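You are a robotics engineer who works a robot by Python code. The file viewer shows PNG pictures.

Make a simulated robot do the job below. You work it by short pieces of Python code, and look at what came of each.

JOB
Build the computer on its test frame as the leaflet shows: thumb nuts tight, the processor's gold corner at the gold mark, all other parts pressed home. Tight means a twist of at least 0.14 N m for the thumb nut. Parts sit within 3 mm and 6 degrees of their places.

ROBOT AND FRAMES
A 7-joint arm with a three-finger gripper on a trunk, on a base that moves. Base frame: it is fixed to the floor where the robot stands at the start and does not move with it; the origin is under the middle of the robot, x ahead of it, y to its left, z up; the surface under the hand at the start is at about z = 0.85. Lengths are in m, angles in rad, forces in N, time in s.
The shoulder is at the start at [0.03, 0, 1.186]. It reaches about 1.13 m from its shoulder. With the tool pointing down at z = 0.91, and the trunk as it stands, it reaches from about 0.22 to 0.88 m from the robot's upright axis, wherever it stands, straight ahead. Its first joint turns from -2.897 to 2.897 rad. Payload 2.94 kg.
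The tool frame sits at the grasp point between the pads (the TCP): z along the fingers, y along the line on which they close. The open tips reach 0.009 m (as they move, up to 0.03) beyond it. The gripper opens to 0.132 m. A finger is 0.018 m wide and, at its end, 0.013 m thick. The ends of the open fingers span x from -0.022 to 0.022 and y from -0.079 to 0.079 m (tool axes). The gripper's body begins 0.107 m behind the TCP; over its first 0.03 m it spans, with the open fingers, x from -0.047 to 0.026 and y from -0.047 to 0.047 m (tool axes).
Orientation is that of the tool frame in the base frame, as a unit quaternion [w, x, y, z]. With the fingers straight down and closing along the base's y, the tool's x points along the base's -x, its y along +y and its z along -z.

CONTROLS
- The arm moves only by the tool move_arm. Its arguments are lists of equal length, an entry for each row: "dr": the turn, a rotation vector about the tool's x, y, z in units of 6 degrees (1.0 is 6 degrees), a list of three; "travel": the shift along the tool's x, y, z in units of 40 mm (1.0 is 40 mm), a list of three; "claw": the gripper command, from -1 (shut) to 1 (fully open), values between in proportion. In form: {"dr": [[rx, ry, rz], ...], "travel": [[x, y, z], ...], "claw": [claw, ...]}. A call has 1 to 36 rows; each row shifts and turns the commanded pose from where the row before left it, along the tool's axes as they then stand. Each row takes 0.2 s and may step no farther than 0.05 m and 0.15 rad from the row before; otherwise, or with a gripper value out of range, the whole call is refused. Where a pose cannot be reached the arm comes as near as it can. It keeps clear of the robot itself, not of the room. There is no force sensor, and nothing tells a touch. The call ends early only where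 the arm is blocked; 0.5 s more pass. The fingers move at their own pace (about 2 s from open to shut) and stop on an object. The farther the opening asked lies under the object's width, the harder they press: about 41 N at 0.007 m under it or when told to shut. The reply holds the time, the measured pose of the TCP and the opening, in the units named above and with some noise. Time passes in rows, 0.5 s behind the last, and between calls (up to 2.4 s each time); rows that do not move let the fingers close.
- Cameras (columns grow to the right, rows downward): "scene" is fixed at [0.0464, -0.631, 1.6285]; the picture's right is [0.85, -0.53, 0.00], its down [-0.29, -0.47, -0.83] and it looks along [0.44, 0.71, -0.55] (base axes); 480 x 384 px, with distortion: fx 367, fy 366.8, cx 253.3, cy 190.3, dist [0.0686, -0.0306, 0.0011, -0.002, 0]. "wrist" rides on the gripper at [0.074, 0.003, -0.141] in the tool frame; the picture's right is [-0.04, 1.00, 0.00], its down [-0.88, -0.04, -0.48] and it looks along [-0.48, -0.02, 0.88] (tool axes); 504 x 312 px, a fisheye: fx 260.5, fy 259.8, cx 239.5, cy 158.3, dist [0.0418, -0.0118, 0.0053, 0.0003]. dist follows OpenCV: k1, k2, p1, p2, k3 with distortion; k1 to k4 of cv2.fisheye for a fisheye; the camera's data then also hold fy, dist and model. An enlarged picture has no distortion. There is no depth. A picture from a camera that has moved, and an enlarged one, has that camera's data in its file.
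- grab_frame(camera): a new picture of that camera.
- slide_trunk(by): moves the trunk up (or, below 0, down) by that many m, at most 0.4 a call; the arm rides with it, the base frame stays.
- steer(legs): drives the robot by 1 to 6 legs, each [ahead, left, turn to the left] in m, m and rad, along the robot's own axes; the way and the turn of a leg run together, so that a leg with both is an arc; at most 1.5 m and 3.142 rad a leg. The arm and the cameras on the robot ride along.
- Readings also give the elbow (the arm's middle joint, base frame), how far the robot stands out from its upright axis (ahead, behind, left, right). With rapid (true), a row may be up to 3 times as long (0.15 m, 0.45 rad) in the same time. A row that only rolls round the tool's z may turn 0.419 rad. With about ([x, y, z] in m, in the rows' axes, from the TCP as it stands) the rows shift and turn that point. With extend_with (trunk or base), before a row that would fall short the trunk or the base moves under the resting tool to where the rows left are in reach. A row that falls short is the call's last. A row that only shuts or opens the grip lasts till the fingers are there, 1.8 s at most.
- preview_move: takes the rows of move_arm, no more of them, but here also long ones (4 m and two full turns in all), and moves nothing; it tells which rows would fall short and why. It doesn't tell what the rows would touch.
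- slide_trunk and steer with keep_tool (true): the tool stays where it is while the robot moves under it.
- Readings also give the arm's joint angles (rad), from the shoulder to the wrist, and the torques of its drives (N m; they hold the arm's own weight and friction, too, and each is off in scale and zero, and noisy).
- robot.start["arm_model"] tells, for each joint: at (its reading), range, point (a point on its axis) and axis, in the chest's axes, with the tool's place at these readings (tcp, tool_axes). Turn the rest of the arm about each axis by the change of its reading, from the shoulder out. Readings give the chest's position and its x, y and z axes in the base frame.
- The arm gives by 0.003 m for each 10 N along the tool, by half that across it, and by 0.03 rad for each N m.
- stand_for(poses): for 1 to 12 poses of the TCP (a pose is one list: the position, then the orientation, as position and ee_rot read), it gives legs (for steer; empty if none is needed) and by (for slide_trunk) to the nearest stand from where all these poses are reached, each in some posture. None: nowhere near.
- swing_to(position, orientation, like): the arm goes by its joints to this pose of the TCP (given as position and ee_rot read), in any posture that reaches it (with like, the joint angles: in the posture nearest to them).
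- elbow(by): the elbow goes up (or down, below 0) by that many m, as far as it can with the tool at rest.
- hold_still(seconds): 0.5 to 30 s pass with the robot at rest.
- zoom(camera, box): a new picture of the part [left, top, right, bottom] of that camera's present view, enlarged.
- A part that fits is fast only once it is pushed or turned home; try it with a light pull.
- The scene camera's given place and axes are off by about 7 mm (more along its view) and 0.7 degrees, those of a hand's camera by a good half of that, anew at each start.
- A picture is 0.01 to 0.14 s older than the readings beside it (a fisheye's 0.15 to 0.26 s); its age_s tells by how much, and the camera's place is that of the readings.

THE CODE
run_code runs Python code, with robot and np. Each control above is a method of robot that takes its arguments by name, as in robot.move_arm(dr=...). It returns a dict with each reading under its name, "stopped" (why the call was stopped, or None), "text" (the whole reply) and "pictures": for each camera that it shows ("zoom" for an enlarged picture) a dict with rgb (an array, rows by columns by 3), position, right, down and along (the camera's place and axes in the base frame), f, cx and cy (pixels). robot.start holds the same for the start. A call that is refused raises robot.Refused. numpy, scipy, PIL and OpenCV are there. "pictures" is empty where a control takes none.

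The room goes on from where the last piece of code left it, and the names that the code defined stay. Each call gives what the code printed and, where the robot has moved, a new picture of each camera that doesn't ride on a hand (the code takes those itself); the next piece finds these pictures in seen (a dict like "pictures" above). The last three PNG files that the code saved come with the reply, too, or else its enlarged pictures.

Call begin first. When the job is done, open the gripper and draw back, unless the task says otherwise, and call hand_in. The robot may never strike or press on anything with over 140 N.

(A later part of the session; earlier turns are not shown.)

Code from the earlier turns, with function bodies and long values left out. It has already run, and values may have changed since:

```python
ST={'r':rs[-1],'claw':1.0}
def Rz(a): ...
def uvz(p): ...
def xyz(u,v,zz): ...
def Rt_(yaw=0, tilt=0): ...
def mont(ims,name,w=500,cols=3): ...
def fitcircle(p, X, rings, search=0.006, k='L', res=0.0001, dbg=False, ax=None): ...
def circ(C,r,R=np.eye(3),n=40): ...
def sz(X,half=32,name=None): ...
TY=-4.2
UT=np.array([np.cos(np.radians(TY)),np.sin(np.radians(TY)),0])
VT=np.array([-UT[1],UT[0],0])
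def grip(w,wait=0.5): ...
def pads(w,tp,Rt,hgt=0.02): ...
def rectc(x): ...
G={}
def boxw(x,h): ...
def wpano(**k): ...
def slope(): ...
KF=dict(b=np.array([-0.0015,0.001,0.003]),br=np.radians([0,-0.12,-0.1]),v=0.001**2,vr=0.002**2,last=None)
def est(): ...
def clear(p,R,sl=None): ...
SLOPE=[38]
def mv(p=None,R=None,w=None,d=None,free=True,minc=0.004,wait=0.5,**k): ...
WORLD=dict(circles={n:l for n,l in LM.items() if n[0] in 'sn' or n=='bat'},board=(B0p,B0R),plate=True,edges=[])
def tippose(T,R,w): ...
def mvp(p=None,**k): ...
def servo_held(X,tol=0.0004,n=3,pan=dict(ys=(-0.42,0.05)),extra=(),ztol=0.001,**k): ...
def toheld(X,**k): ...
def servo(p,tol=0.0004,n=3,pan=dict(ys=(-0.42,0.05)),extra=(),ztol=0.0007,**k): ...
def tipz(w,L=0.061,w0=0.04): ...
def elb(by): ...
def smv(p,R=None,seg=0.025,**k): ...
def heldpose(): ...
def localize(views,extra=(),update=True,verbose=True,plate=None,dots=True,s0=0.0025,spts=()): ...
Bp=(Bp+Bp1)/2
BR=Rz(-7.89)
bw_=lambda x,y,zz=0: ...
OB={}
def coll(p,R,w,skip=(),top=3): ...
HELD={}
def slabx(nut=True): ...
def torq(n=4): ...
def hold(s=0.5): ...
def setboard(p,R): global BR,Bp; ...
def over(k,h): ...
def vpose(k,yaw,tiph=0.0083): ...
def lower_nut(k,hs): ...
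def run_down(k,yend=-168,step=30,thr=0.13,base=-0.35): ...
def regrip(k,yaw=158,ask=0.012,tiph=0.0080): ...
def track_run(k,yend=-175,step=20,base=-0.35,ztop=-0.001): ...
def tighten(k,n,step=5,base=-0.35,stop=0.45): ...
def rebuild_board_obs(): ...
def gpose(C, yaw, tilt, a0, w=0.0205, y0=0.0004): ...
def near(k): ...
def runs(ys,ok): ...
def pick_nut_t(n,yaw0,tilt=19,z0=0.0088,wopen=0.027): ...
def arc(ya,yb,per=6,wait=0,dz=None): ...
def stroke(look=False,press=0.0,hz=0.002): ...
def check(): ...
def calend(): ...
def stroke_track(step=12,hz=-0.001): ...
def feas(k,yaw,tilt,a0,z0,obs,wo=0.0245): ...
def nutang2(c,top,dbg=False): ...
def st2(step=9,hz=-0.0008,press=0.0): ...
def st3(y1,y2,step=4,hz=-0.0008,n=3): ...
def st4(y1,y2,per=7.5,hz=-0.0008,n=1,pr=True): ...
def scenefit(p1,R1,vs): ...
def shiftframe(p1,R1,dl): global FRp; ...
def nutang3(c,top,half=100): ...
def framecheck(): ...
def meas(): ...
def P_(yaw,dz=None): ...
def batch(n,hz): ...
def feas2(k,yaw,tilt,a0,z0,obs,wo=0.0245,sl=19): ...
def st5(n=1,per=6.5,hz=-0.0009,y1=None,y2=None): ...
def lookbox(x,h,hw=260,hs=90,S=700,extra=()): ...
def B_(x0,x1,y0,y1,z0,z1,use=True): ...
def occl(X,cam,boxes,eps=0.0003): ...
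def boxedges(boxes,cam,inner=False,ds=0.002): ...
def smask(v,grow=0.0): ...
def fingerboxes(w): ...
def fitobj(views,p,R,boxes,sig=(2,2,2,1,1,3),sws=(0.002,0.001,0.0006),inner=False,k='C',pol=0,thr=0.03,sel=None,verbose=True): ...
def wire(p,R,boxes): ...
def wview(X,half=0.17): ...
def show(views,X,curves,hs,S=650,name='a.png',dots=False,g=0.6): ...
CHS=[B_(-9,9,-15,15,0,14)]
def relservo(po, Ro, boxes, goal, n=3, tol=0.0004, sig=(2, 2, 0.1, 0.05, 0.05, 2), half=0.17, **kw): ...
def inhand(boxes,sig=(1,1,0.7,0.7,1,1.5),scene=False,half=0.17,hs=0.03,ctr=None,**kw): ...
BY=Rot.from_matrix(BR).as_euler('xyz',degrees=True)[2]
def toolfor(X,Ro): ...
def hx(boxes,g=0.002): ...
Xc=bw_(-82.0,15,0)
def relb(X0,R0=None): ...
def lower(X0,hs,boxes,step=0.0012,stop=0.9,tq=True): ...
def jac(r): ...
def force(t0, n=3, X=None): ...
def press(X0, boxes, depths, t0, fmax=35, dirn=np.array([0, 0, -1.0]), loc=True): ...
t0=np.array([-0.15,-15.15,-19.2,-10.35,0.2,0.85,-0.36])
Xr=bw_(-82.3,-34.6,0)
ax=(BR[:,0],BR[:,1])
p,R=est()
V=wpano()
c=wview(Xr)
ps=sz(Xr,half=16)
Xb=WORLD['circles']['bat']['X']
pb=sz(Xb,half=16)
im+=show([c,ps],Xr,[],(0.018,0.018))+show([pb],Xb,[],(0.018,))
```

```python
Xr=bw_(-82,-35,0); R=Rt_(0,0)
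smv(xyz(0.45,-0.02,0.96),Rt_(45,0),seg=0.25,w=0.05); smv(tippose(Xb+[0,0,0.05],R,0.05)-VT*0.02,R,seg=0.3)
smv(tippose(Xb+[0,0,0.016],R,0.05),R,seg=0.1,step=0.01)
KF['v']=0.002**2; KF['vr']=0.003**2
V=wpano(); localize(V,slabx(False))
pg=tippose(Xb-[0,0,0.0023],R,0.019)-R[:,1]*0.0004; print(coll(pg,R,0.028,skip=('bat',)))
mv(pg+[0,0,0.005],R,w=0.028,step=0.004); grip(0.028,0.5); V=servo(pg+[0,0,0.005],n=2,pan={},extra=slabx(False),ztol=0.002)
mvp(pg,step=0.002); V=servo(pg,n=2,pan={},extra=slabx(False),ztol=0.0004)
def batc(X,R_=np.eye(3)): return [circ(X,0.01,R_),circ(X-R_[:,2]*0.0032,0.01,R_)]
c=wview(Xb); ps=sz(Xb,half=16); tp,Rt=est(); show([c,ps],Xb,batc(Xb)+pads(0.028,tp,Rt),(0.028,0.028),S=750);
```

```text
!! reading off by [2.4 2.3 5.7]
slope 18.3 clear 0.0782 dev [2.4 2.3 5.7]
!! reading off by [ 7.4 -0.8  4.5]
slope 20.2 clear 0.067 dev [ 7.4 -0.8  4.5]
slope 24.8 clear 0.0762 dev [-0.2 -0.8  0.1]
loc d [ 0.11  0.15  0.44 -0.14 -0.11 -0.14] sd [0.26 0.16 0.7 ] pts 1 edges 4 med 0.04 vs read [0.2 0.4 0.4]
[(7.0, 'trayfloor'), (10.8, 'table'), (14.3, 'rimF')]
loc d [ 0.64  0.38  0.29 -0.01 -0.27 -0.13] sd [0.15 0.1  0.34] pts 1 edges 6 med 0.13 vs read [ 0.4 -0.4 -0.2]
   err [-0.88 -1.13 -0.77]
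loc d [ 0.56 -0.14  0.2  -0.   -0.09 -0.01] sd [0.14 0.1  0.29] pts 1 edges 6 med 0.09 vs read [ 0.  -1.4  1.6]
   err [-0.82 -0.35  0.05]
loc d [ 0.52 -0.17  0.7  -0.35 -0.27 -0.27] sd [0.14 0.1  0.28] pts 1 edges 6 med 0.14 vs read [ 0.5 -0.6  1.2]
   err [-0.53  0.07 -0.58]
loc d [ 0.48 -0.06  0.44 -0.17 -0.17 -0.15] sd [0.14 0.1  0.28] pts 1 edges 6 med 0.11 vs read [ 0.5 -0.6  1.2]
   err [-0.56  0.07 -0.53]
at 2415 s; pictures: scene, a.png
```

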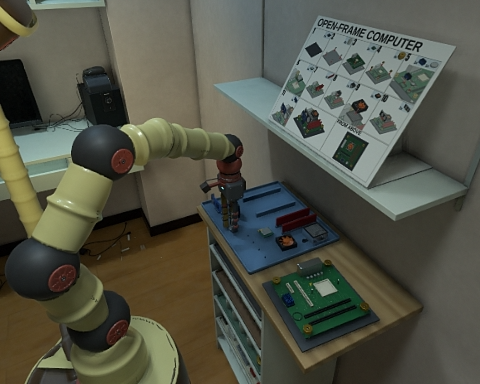

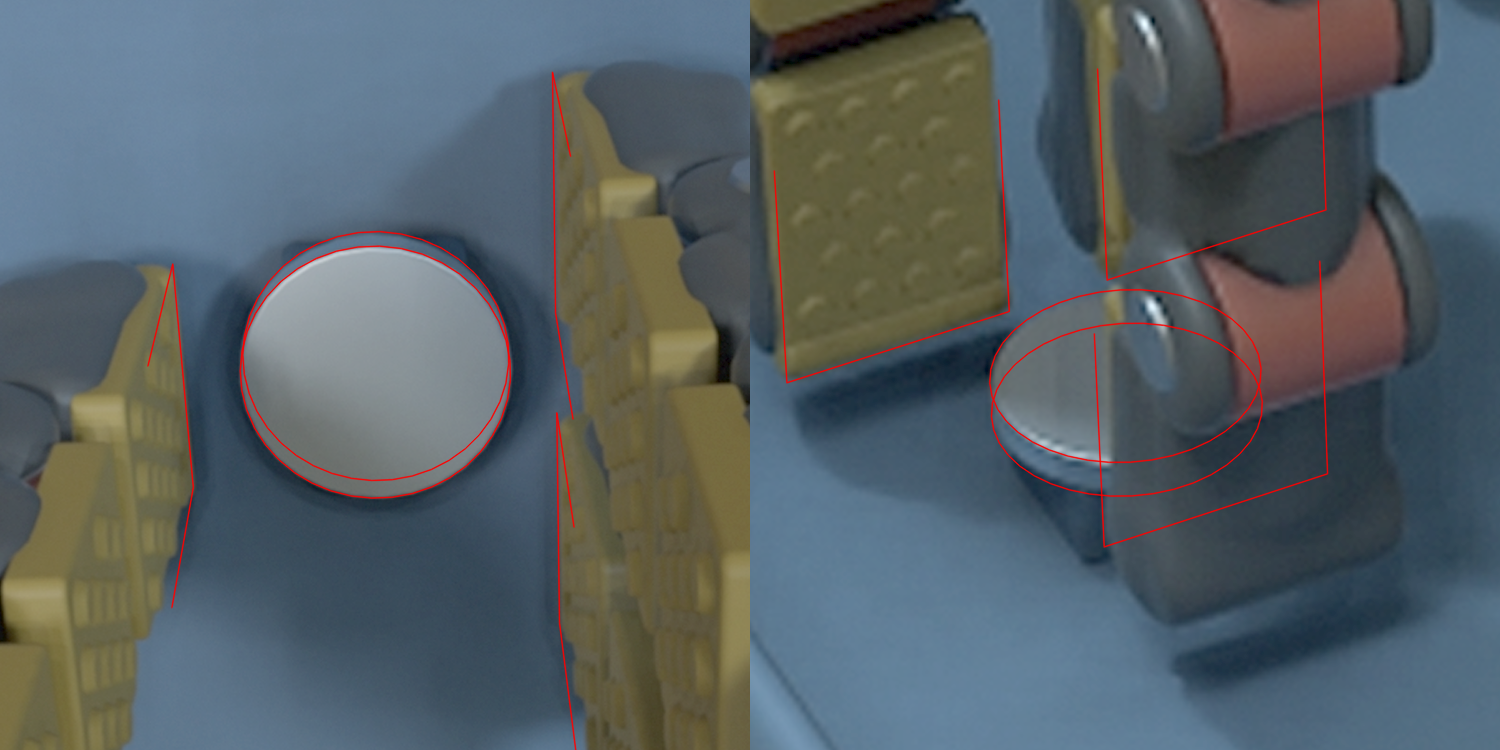

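```python
pg=pg-[0,0,0.0002]
mvp(pg); V=servo(pg,n=3,pan={},extra=slabx(False),ztol=0.0003,tol=0.0005)
tp,Rt=est(); HELD.update(p=Rt.T@(Xb-tp),R=Rt.T@Rz(TY))
print(grip(0.0,1.2),'tipz',tipz(ST['r']['opening']),HELD['p'])
def batlook(hs=0.022):
    top,Rn=heldpose(); c=wview(top); o=fitcircle(c,top,[(0.0098,1)],0.002,'R',ax=(Rn[:,0],Rn[:,1])); tp,Rt=est(); d=Rt.T@(o['X']-top); print('shift',(d*1000).round(2),o['r'],round(o['q'],2),ST['r']['opening']); HELD['p']=HELD['p']+d
    top,Rn=heldpose(); ps=sz(top,half=16); return show([c,ps],top,batc(top,Rn)+pads(ST['r']['opening'],tp,Rt),(hs,hs),S=600)
i0=batlook(); mvp(d=[0,0,0.002],step=0.001); hold(1.5); i1=batlook(); mont(i0+i1,'a.png',w=600,cols=2)
```

```text
loc d [-1.02  0.1  -0.01 -0.27 -0.06 -0.22] sd [0.14 0.1  0.28] pts 1 edges 5 med 0.1 vs read [-0.3 -0.3  0.2]
   err [ 1.16 -0.19  0.05]
loc d [-0.54  0.13 -0.4   0.13  0.12  0.08] sd [0.14 0.1  0.28] pts 1 edges 5 med 0.1 vs read [-0.2 -0.3  0.6]
   err [ 0.78 -0.24  0.61]
loc d [ 0.23  0.01  0.2  -0.07 -0.08 -0.06] sd [0.14 0.1  0.28] pts 1 edges 5 med 0.06 vs read [ 0.6 -1.6  0.7]
   err [-0.05 -0.35 -0.  ]
0.0185 tipz 0.029745295402720768 [0.     0.0001 0.0273]
shift [ 0.56  0.17 -0.  ] [0.0099] 0.78 0.0185
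shift [-0.02  0.01 -0.  ] [0.0099] 0.79 0.0185
at 2423 s; pictures: scene, a.png
```

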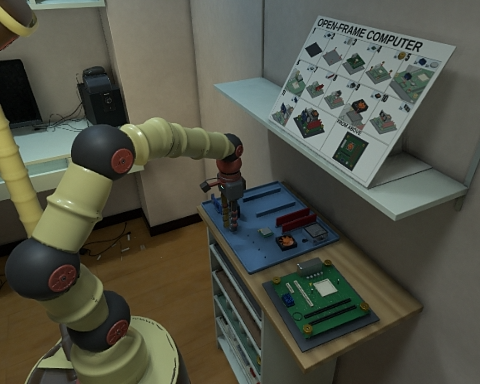

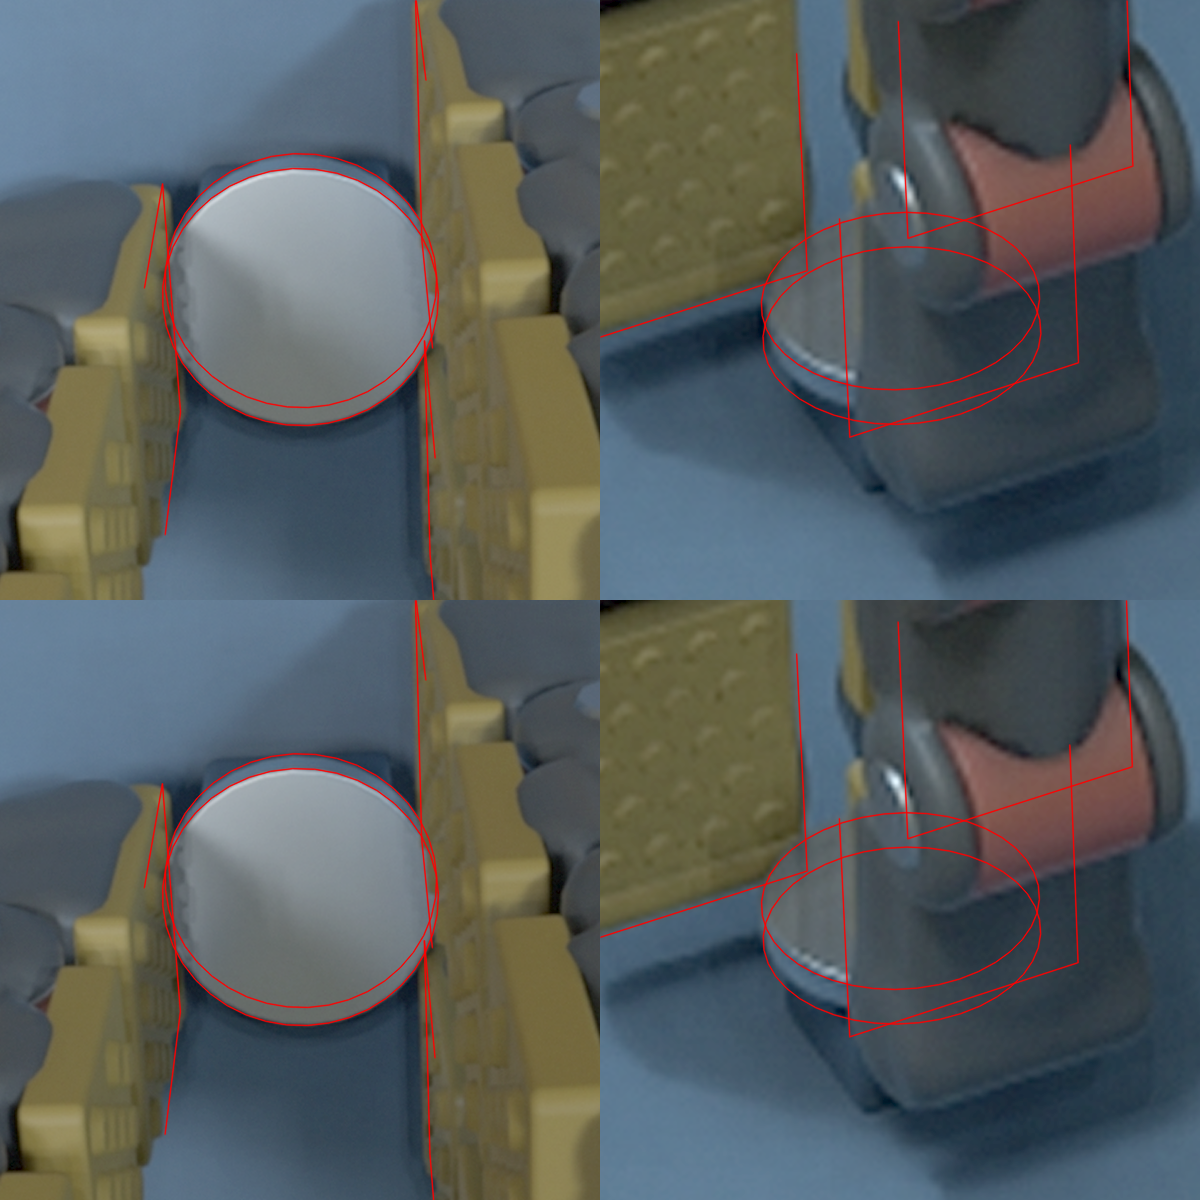

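```python
del WORLD['circles']['bat']; OB['bat']=('b',np.r_[Xb[:2],0.8568],Rz(TY),np.array([0.007,0.007,0.0038]))
mvp(d=[0,0,0.01],step=0.003); hold(2); batlook()
smv(est()[0]+[0,0,0.035],seg=0.1,step=0.01)
BAT=[B_(-10,10,-10,10,-3.2,0)]; Xrt=Xr+[0,0,0.0032]
p,R=toolfor(Xrt+[0,0,0.035],BR); smv(p,R,seg=0.5,step=0.015)
p,R=toolfor(Xrt+[0,0,0.012],BR); smv(p,R,seg=0.1,step=0.006)
KF['v']=0.002**2; KF['vr']=0.003**2
V=servo_held(Xrt+[0,0,0.012],extra=hx(BAT),n=1); batlook()
p,R=toolfor(Xrt+[0,0,0.004],BR); mv(p,R,step=0.003)
V=servo_held(Xrt+[0,0,0.004],extra=hx(BAT),n=3,tol=0.00025); print(relb(Xrt))
RING=[circ(bw_(-82,-35,zz),r,BR) for zz,r in((1.5,0.0124),(1.5,0.0102))]
c=wview(Xr); ps=sz(Xr,half=16); show([c,ps],Xrt,batc(*heldpose())+RING,(0.022,0.022),S=700);
```

```text
shift [-0.    0.01 -0.  ] [0.0099] 0.75 0.0185
slope 21.8 clear 0.0741 dev [-1.2 -0.5 -1.6]
!! reading off by [-9.4  0.8 -9.2]
slope 23.5 clear 0.0873 dev [-9.4  0.8 -9.2]
slope 26.3 clear 0.0805 dev [-1.1  0.2 -1.3]
loc d [-0.1  -0.06 -0.23  2.87  0.35 -1.08] sd [0.08 0.1  0.1 ] pts 8 edges 75 med 0.15 vs read [ 0.4 -0.1  0.4]
   err [ 0.79 -0.18  0.93]
shift [-0.05 -0.    0.  ] [0.0099] 0.74 0.0185
loc d [ 0.37  0.32 -0.28  0.8  -0.65 -0.17] sd [0.06 0.07 0.08] pts 8 edges 72 med 0.21 vs read [0.3 0.1 0.3]
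   err [-0.44 -0.37  0.38]
loc d [-0.13 -0.09  0.27  0.51 -0.29  0.11] sd [0.06 0.07 0.08] pts 8 edges 70 med 0.16 vs read [ 0.2 -0.1  1.8]
   err [ 0.07  0.03 -0.06]
(array([-0.06, -0.04,  4.06]), array([ 0.05, -0.16, -0.11]))
at 2439 s; pictures: scene, a.png
```

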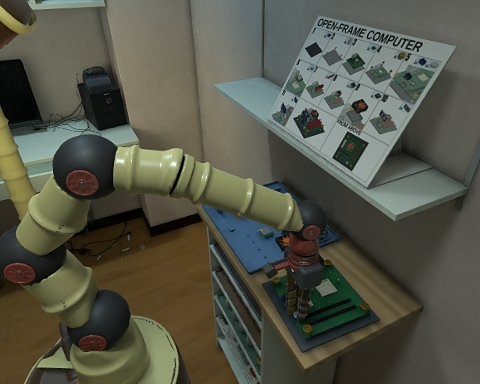

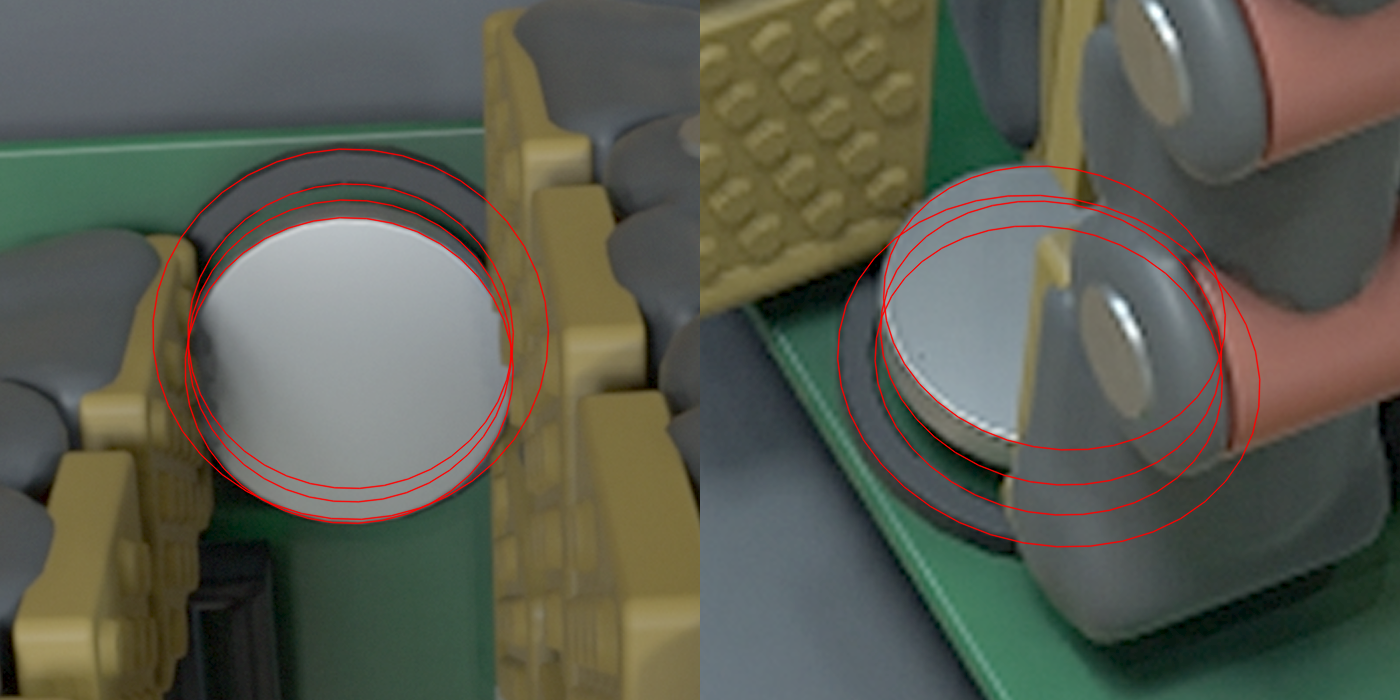

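```python
t0=torq(4)
V=servo_held(Xrt+[0,0,0.0024],extra=hx(BAT),n=4,tol=0.00018,ztol=0.0005,verbose=False); print(relb(Xrt))
lower(Xrt,[0.0015,0.0008],BAT,step=0.0005,stop=0.7,tq=False); print(force(t0).round(1))
batlook()
c=wview(Xr); ps=sz(Xr,half=16); show([c,ps],Xrt,[batc(*heldpose())[0]]+RING[:1],(0.022,0.022),S=700);
```

```text
err [ 0.06  0.04 -1.66]
   err [-0.04 -0.41 -0.18]
   err [-0.04 -0.38 -0.16]
   err [-0.44  0.57  0.28]
(array([ 0.52, -0.5 ,  2.12]), array([ 0.1 , -0.18, -0.1 ]))
   err [ 0.17 -0.38 -1.09]
h 1.5 [-0.21  0.35  2.59] [ 0.12 -0.17 -0.09] 
[-0.2 -0.1 -0.1]
shift [ 0.    0.01 -0.  ] [0.0099] 0.78 0.0185
at 2447 s; pictures: scene, a.png
```

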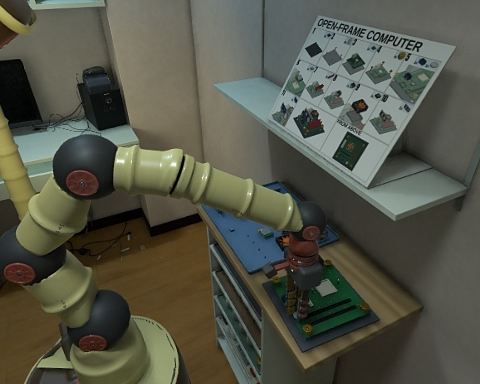

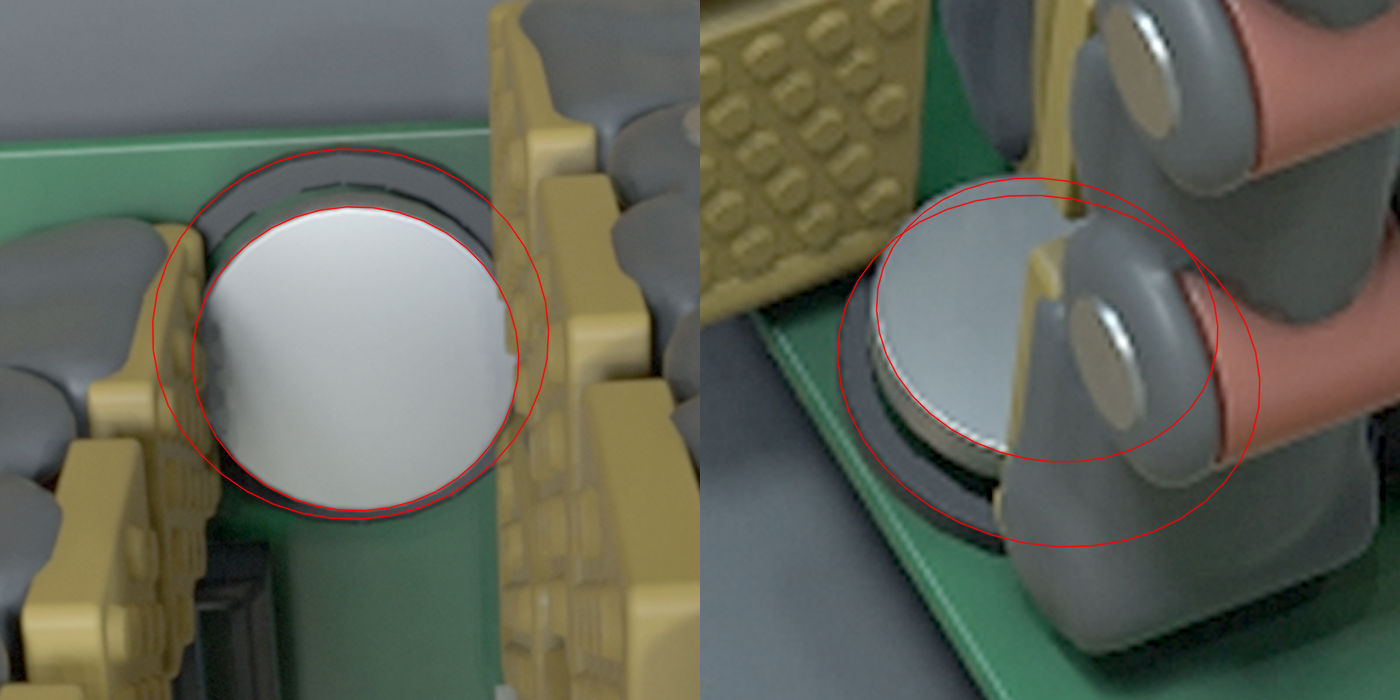

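```python
for i in range(6):
    toheld(Xrt+BR@np.array([0.0001,0,0.0008]),step=0.0006,free=False); V=servo_held(Xrt+[0,0,0.0008],extra=hx(BAT),n=1,verbose=False); d,a=relb(Xrt); F=force(t0,2); print(d,F.round(1))
    if d[2]<1.15 or F[2]>4: break
batlook()
c=wview(Xr); ps=sz(Xr,half=16); show([c,ps],Xrt,[batc(*heldpose())[0]]+RING[:1],(0.022,0.022),S=700);
```

```text
err [ 0.11  0.84 -0.92]
[ 0.01 -0.84  1.72] [0.5 1.1 3.4]
   err [ 0.07  0.79 -0.8 ]
[ 0.04 -0.79  1.6 ] [-1.5 -1.1  4.6]
shift [-0.01  0.01 -0.  ] [0.0099] 0.79 0.0185
at 2452 s; pictures: scene, a.png
```

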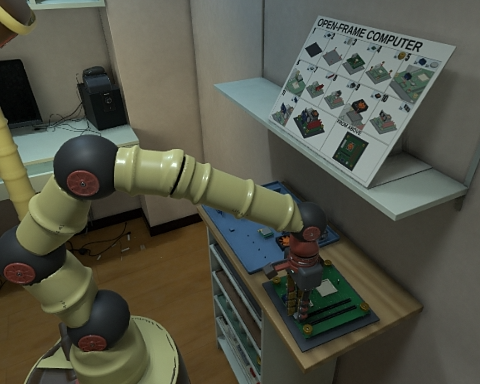

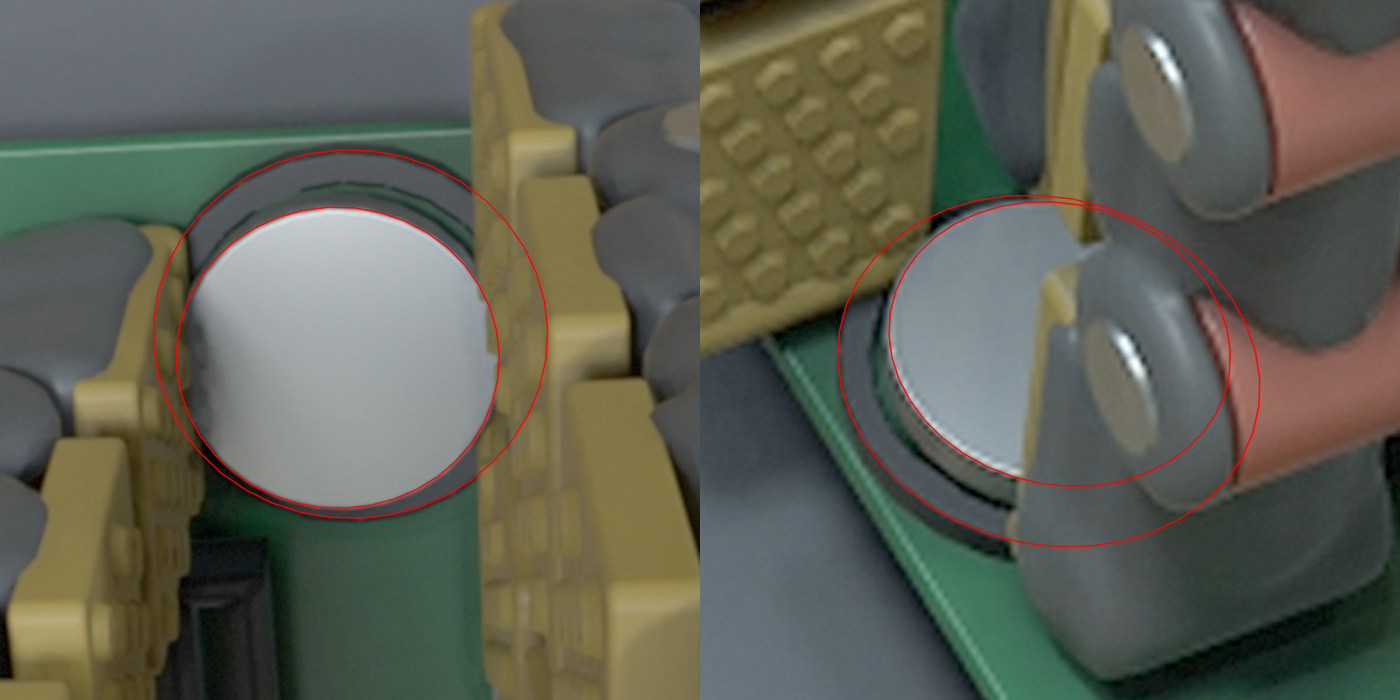

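```python
mvp(d=[0,0,0.0004],free=False)
for i in range(7):
    d,a=relb(Xrt); e=-d[:2]; e=e/np.linalg.norm(e)*min(0.45,max(0.25,np.linalg.norm(e)))
    mvp(d=BR@np.r_[e,0]*1e-3,step=0.0003,free=False); V=servo_held(Xrt+[0,0,0.0008],extra=hx(BAT),n=1,verbose=False); d,a=relb(Xrt); F=force(t0,2); print(d,F.round(1))
    if d[2]<1.25 or np.linalg.norm(F)>9: break
batlook()
c=wview(Xr); ps=sz(Xr,half=16); show([c,ps],Xrt,[batc(*heldpose())[0]]+RING[:1],(0.022,0.022),S=700);
```

```text
err [-0.23  0.53 -0.86]
[ 0.31 -0.49  1.66] [-0.3 -0.5  3.2]
   err [ 0.07 -0.16 -0.86]
[-0.09  0.15  1.66] [-0.7 -0.5  3.2]
   err [ 0.05 -0.17 -0.85]
[-0.07  0.16  1.65] [-0.9 -0.3  3.4]
   err [ 0.04 -0.17 -0.86]
[-0.06  0.17  1.66] [-0.4 -0.8  3.3]
   err [ 0.03 -0.18 -0.84]
[-0.05  0.18  1.64] [-0.8 -0.7  3.2]
   err [-0.37  0.34 -0.85]
[ 0.42 -0.28  1.65] [-0.9  1.   3. ]
   err [-0.37  0.36 -0.83]
[ 0.41 -0.3   1.63] [-1.8 -0.9  5.7]
shift [-0.03 -0.    0.  ] [0.0099] 0.78 0.0185
at 2466 s; pictures: scene, a.png
```

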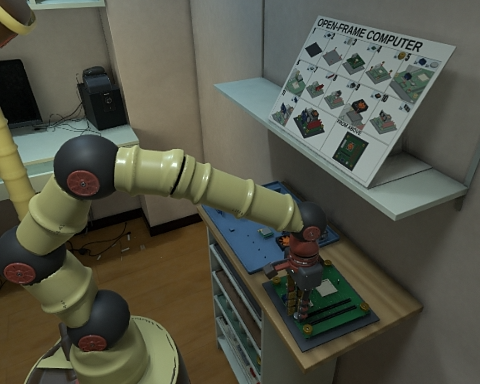

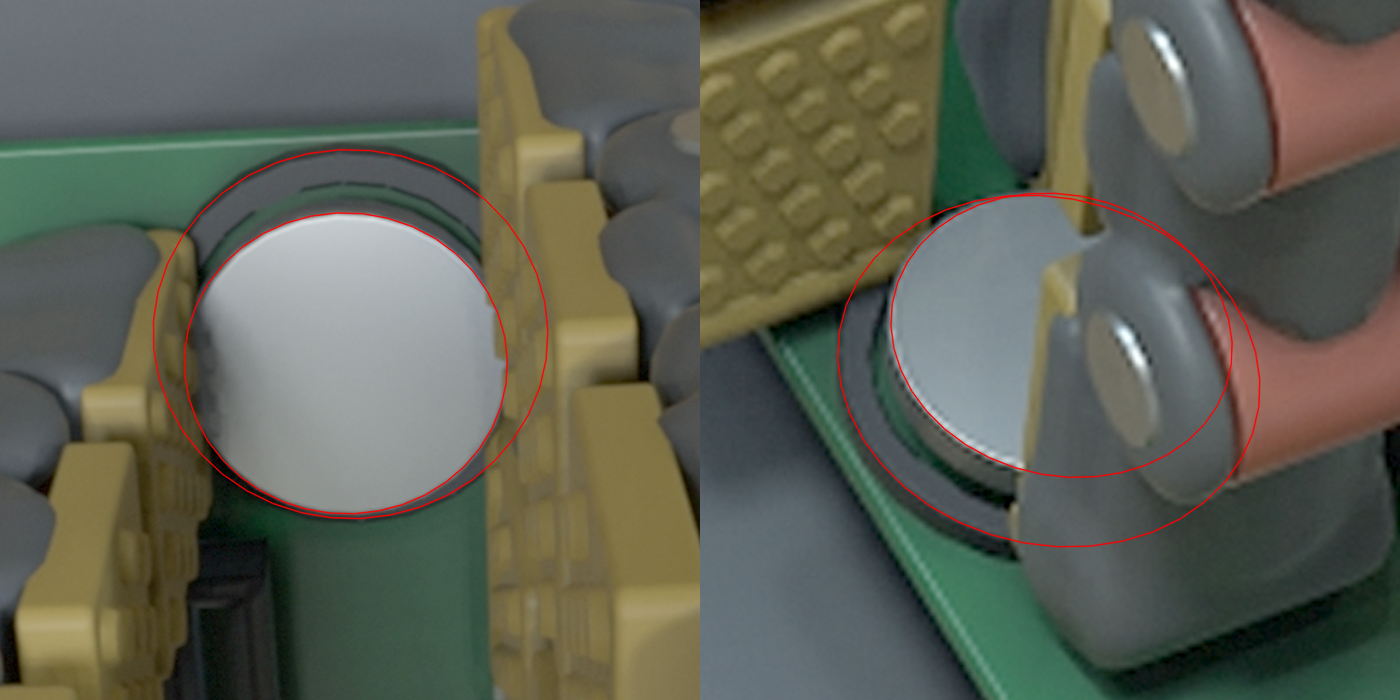

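```python
mvp(d=[0,0,0.0006],free=False)
ok=False
for i in range(14):
    V=servo_held(Xrt+[0,0,0.0016],extra=hx(BAT),n=1,verbose=False); d,a=relb(Xrt); F=force(t0,1); print(d,F.round(1))
    e=np.array([0.05,0])-d[:2]
    if np.linalg.norm(e)<0.17 and d[2]<2.1: ok=True; break
    dz=np.clip((F[2]-1.8)*0.15,-0.3,0.4) if d[2]<1.8 else -0.3
    mvp(d=BR@np.r_[e*0.6,dz]*1e-3,step=0.0003,free=False)
if ok:
    print(grip(0.025,1.0)); mvp(d=[0,0,0.008],step=0.002,free=False); KF['v']=0.001**2; V=wpano(ys=(-0.42,0.05)); localize(V,slabx(False))
c=wview(Xr); ps=sz(Xr,half=16); show([c,ps],Xrt,[circ(Xrt,0.01)]+RING[:1],(0.022,0.022),S=700);
```

```text
err [-0.65  0.16 -0.08]
[ 0.67 -0.06  1.68] [-0.5 -0.4  3.6]
   err [-0.31 -0.5  -0.08]
[0.24 0.54 1.68] [ 0.3 -1.1  3.2]
   err [ 0.09 -0.28 -0.07]
[-0.13  0.26  1.67] [1.  0.4 0.9]
   err [ 0.87  0.32 -0.04]
[-0.81 -0.44  1.64] [-0.3  0.6  1.4]
   err [ 0.02  0.43 -0.04]
[ 0.04 -0.42  1.64] [-0.6  0.1  2.2]
   err [-0.07  0.1  -0.05]
[ 0.09 -0.09  1.65] [-0.3 -0.5  1.4]
0.0245
loc d [ 0.7   0.01 -1.06 -1.51  0.64  4.3 ] sd [0.06 0.07 0.08] pts 11 edges 74 med 0.25 vs read [-0.4  0.3  0.3]
at 2478 s; pictures: scene, a.png
```

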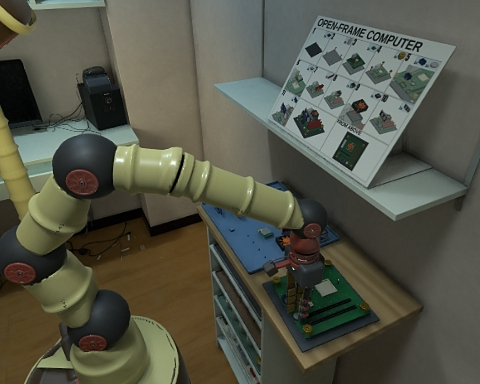

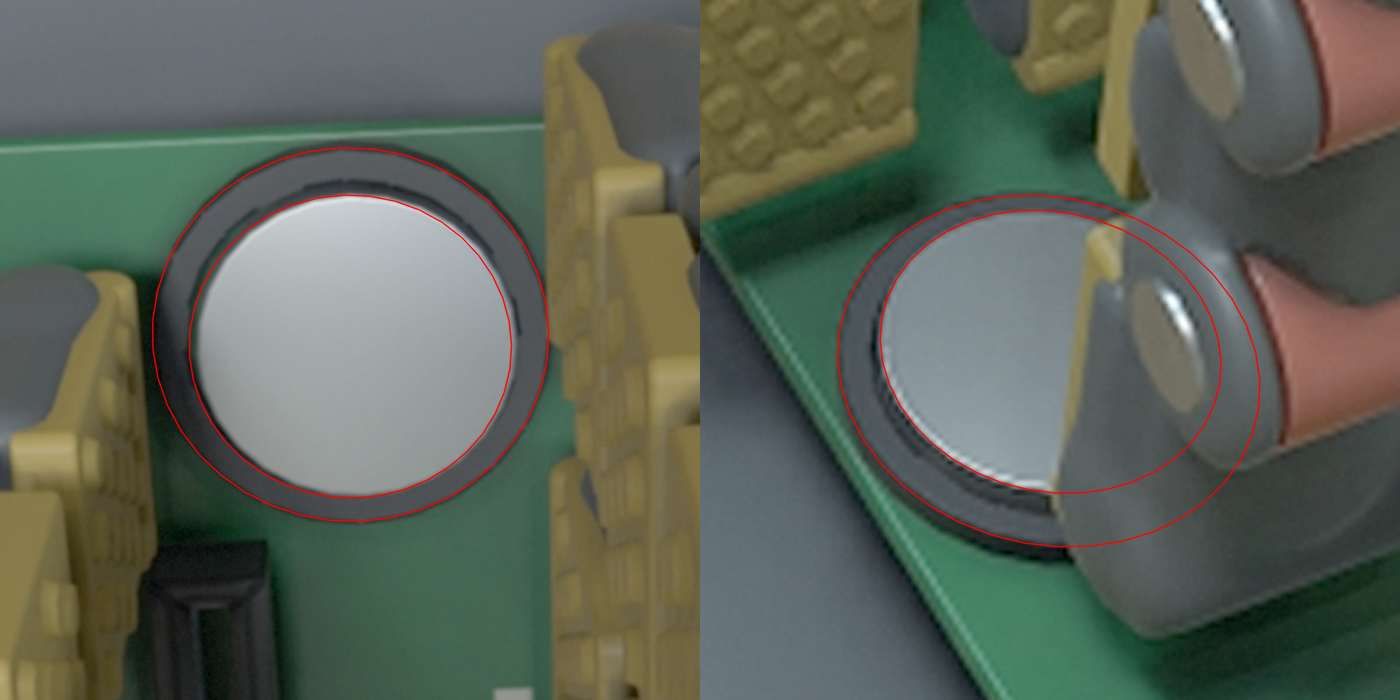

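```python
HELD.clear(); mvp(d=[0,0,0.004],step=0.003); print(grip(0.0,1.0),tipz(0.0))
R=est()[1]; pp=tippose(Xrt+[0,0,0.0008]+BR[:,1]*0.0015,R,0.0); print(coll(pp,R,0.0,skip=('ring',)))
V=servo(pp+[0,0,0.003],n=2,extra=slabx(False),tol=0.0006); t0=torq(4)
mvp(pp,step=0.001,free=False)
dn=press(Xrt,None,[0.001,0.003,0.006,0.009,0.011],t0,fmax=24)
mvp(d=[0,0,dn+0.002],step=0.003,free=False); mvp(d=[0,0,0.012],step=0.004); grip(0.04,0.5)
KF['v']=0.0015**2; KF['vr']=0.004**2; V=wpano(ys=(-0.42,0.05)); localize(V,slabx(False))
c=wview(Xr); ps=sz(Xr,half=16); o=fitcircle(c,Xrt,[(0.0098,1)],0.002,'R'); print('battery',((o['X']-Xrt)@BR*1000).round(2)); show([c,ps],Xrt,[circ(Xrt,0.01)]+RING[:1],(0.022,0.022),S=700);
```

```text
0.0001 0.027328118136895636
[(3.0, 'board'), (5.2, 'slot1'), (16.9, 'chipf')]
loc d [-1.05 -0.35  0.2   0.27  0.22  0.46] sd [0.08 0.09 0.09] pts 5 edges 77 med 0.17 vs read [0.2 0.5 0.9]
   err [ 0.22  2.56 -9.05]
loc d [ 0.16  0.36  0.59  0.05 -0.5   0.19] sd [0.06 0.07 0.08] pts 6 edges 74 med 0.18 vs read [0.2 0.7 1. ]
   err [-0.12  0.08 -1.88]
d 1.0 F [ 0.8 -0.5  2.3] [-0.36  1.3   0.34] 0.0001
d 3.0 F [-1.9 -1.1  7.8] [-0.35  1.31  0.23] 0.0001
d 6.0 F [-3.  -1.1 11.5] [-0.34  1.33  0.15] 0.0001
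!! reading off by [ 0.7 -0.4  7.6]
d 9.0 F [-5.8  0.  17.3] [-0.31  1.33  0.05] 0.0001
!! reading off by [ 0.6 -0.3  9.5]
d 11.0 F [-6.5  0.2 23. ] [-0.29  1.34 -0.04] 0.0001
loc d [-0.28 -0.97  0.07 -0.59  0.99 -0.16] sd [0.07 0.07 0.09] pts 14 edges 84 med 0.16 vs read [0.3 0.2 2. ]
battery [ 0.02  0.06 -0.  ]
at 2504 s; pictures: scene, a.png
```

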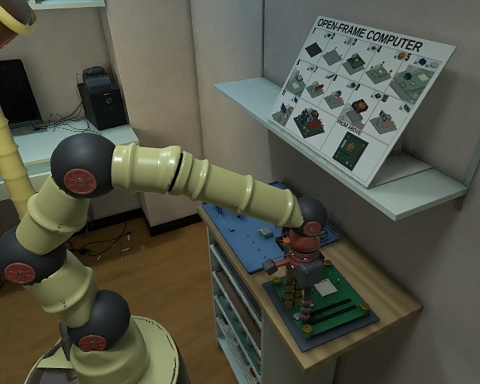

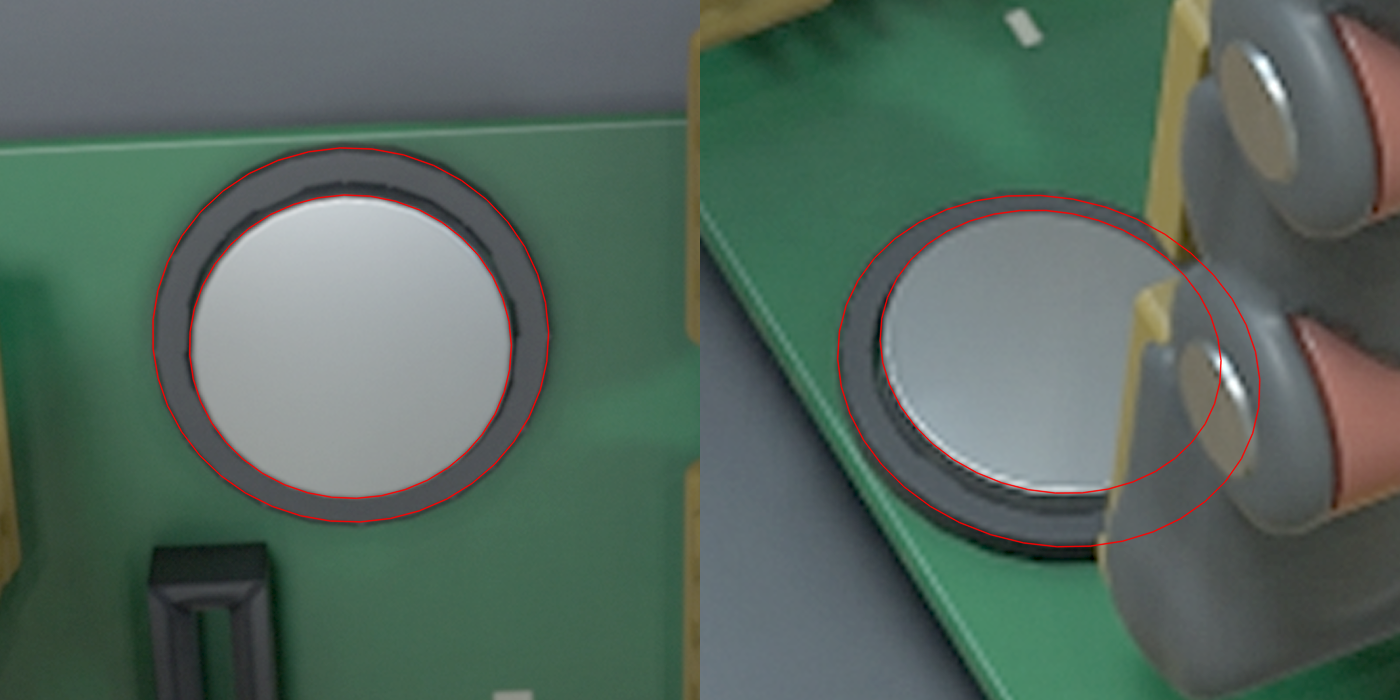

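```python
OB['ring']=('c',bw_(-82,-35,1.6),0.0125,0.0016)
R=Rt_(-3.9,8); SLOPE[0]=slope()+3
smv(tippose(bw_(-70,-25,50),R,0.09),R,seg=0.1,w=0.09); elb(-0.05)
smv(tippose(bw_(15,14,45),Rt_(-3.9,14),0.09),Rt_(-3.9,14),seg=0.05)
KF['v']=0.002**2; KF['vr']=0.003**2; V=wpano(); localize(V,slabx(False))
Xs=bw_(30,14,0); c=wview(Xs,0.22); ps=sz(Xs,half=22); Xu=G['cpu'][:3]; pu=sz(Xu,half=16)
def brect(x,y,zz,a,b): return rectc([*bw_(x,y,zz),BY,a/2000,b/2000])
im=show([c,ps],Xs,[brect(30,14,4.3,47,47),brect(30,14,1.2,40.8,40.8)],(0.04,0.04))+show([pu],Xu,boxw(G['cpu'],0.0024)+boxw(G['ihs'],0.0056),(0.032,))
im+=show([c,ps],Xs,[],(0.04,0.04),g=0.9)+show([pu],Xu,[],(0.032,)); mont(im,'a.png',w=560)
```

```text
slope 22.7 clear 0.1053 dev [1.  0.5 0. ]
slope 16.3 [0.422, -0.618, 1.127, 1.34, 0.037, 1.154, -0.291] None
slope 18.4 clear 0.0493 dev [-0.8 -1.2  1.2]
loc d [-0.57 -0.42  0.83  1.64 -1.71  3.49] sd [0.06 0.05 0.06] pts 22 edges 119 med 0.19 vs read [-0.3  0.   0.4]
at 2510 s; pictures: scene, a.png
```

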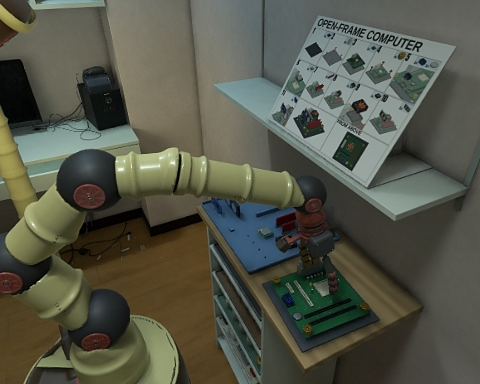

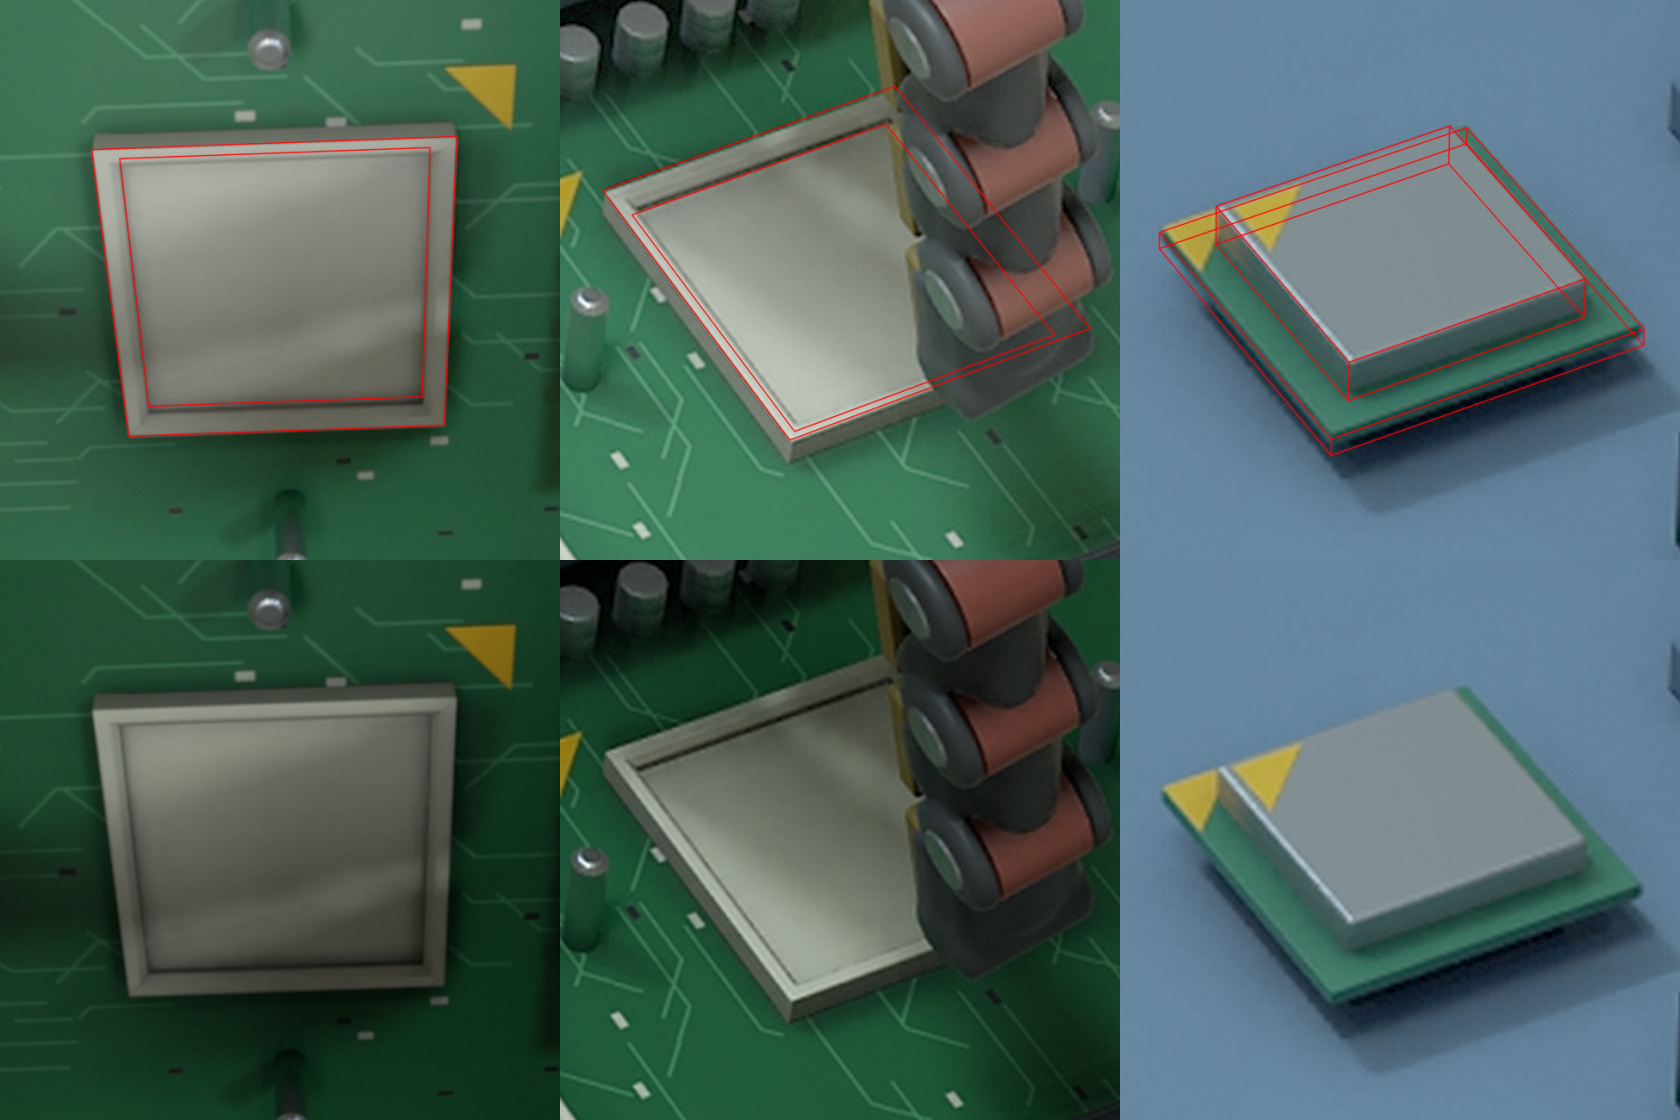

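```python
CPU=[B_(-20.05,20.05,-20.05,20.05,0,1.7),B_(-15.1,15.1,-15.1,15.1,1.7,7.1)]
pu0=np.r_[G['cpu'][:2],0.8601]; Ru=Rz(TY)
pu0,Ru=fitobj([pu],pu0,Ru,CPU,sig=(1,1,0.05,0.05,0.05,1)); print(uvz(pu0))
for tl in(5,6,7):
    R=Rt_(BY-TY,tl); print(tl,[round(clear(tippose(bw_(30,14,z_),R,0.03),R,18),4) for z_ in(7,10,14,20)],[round(clear(tippose(pu0+[0,0,z_],Rt_(0,tl),0.03),Rt_(0,tl),20),4) for z_ in(0.005,0.015,0.03)])
TL=6.5
smv(tippose(bw_(-30,14,60),Rt_(0,10),0.06),Rt_(0,10),seg=0.05,w=0.06)
smv(tippose(pu0-UT*0.03+[0,0,0.06],Rt_(0,10),0.06),Rt_(0,10),seg=0.15)
R=Rt_(0,TL); smv(tippose(pu0+[0,0,0.022],R,0.06),R,seg=0.03)
KF['v']=0.002**2; KF['vr']=0.003**2; V=wpano(); localize(V,slabx(False))
c=wview(pu0,0.22); ps=sz(pu0,half=20); p2,R2=fitobj([c],pu0,Ru,CPU,sig=(1,1,0.05,0.05,0.05,1)); show([c,ps],pu0,wire(pu0,Ru,CPU),(0.04,0.04),S=700);
```

```text
obj d [ 0.28  0.61 -0.   -0.02  0.02 -0.14] sd [0.04 0.07 0.05 0.05 0.05 0.14] n [116] med 0.4
[0.5537 0.1763 0.8601]
5 [-0.0026, -0.0043, -0.0062, -0.0084] [0.0228, 0.0172, 0.0113]
6 [0.002, 0.0004, -0.0013, -0.0033] [0.0273, 0.022, 0.0165]
7 [0.0067, 0.0053, 0.0037, 0.0018] [0.0319, 0.0269, 0.0216]
slope 16.5 clear 0.0708 dev [ 2.5  1.4 -0.2]
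slope 17.7 clear 0.0598 dev [ 3.1 -2.3  4.5]
slope 21.0 clear 0.022 dev [0.5 1.5 0.2]
loc d [ 1.61  0.01  0.03  0.45 -1.82  3.58] sd [0.17 0.13 0.27] pts 0 edges 51 med 0.18 vs read [ 1.4 -0.7 -0.1]
obj d [-0.18 -0.64  0.01 -0.   -0.01  0.15] sd [0.05 0.03 0.05 0.05 0.05 0.13] n [121] med 0.56
at 2519 s; pictures: scene, a.png
```

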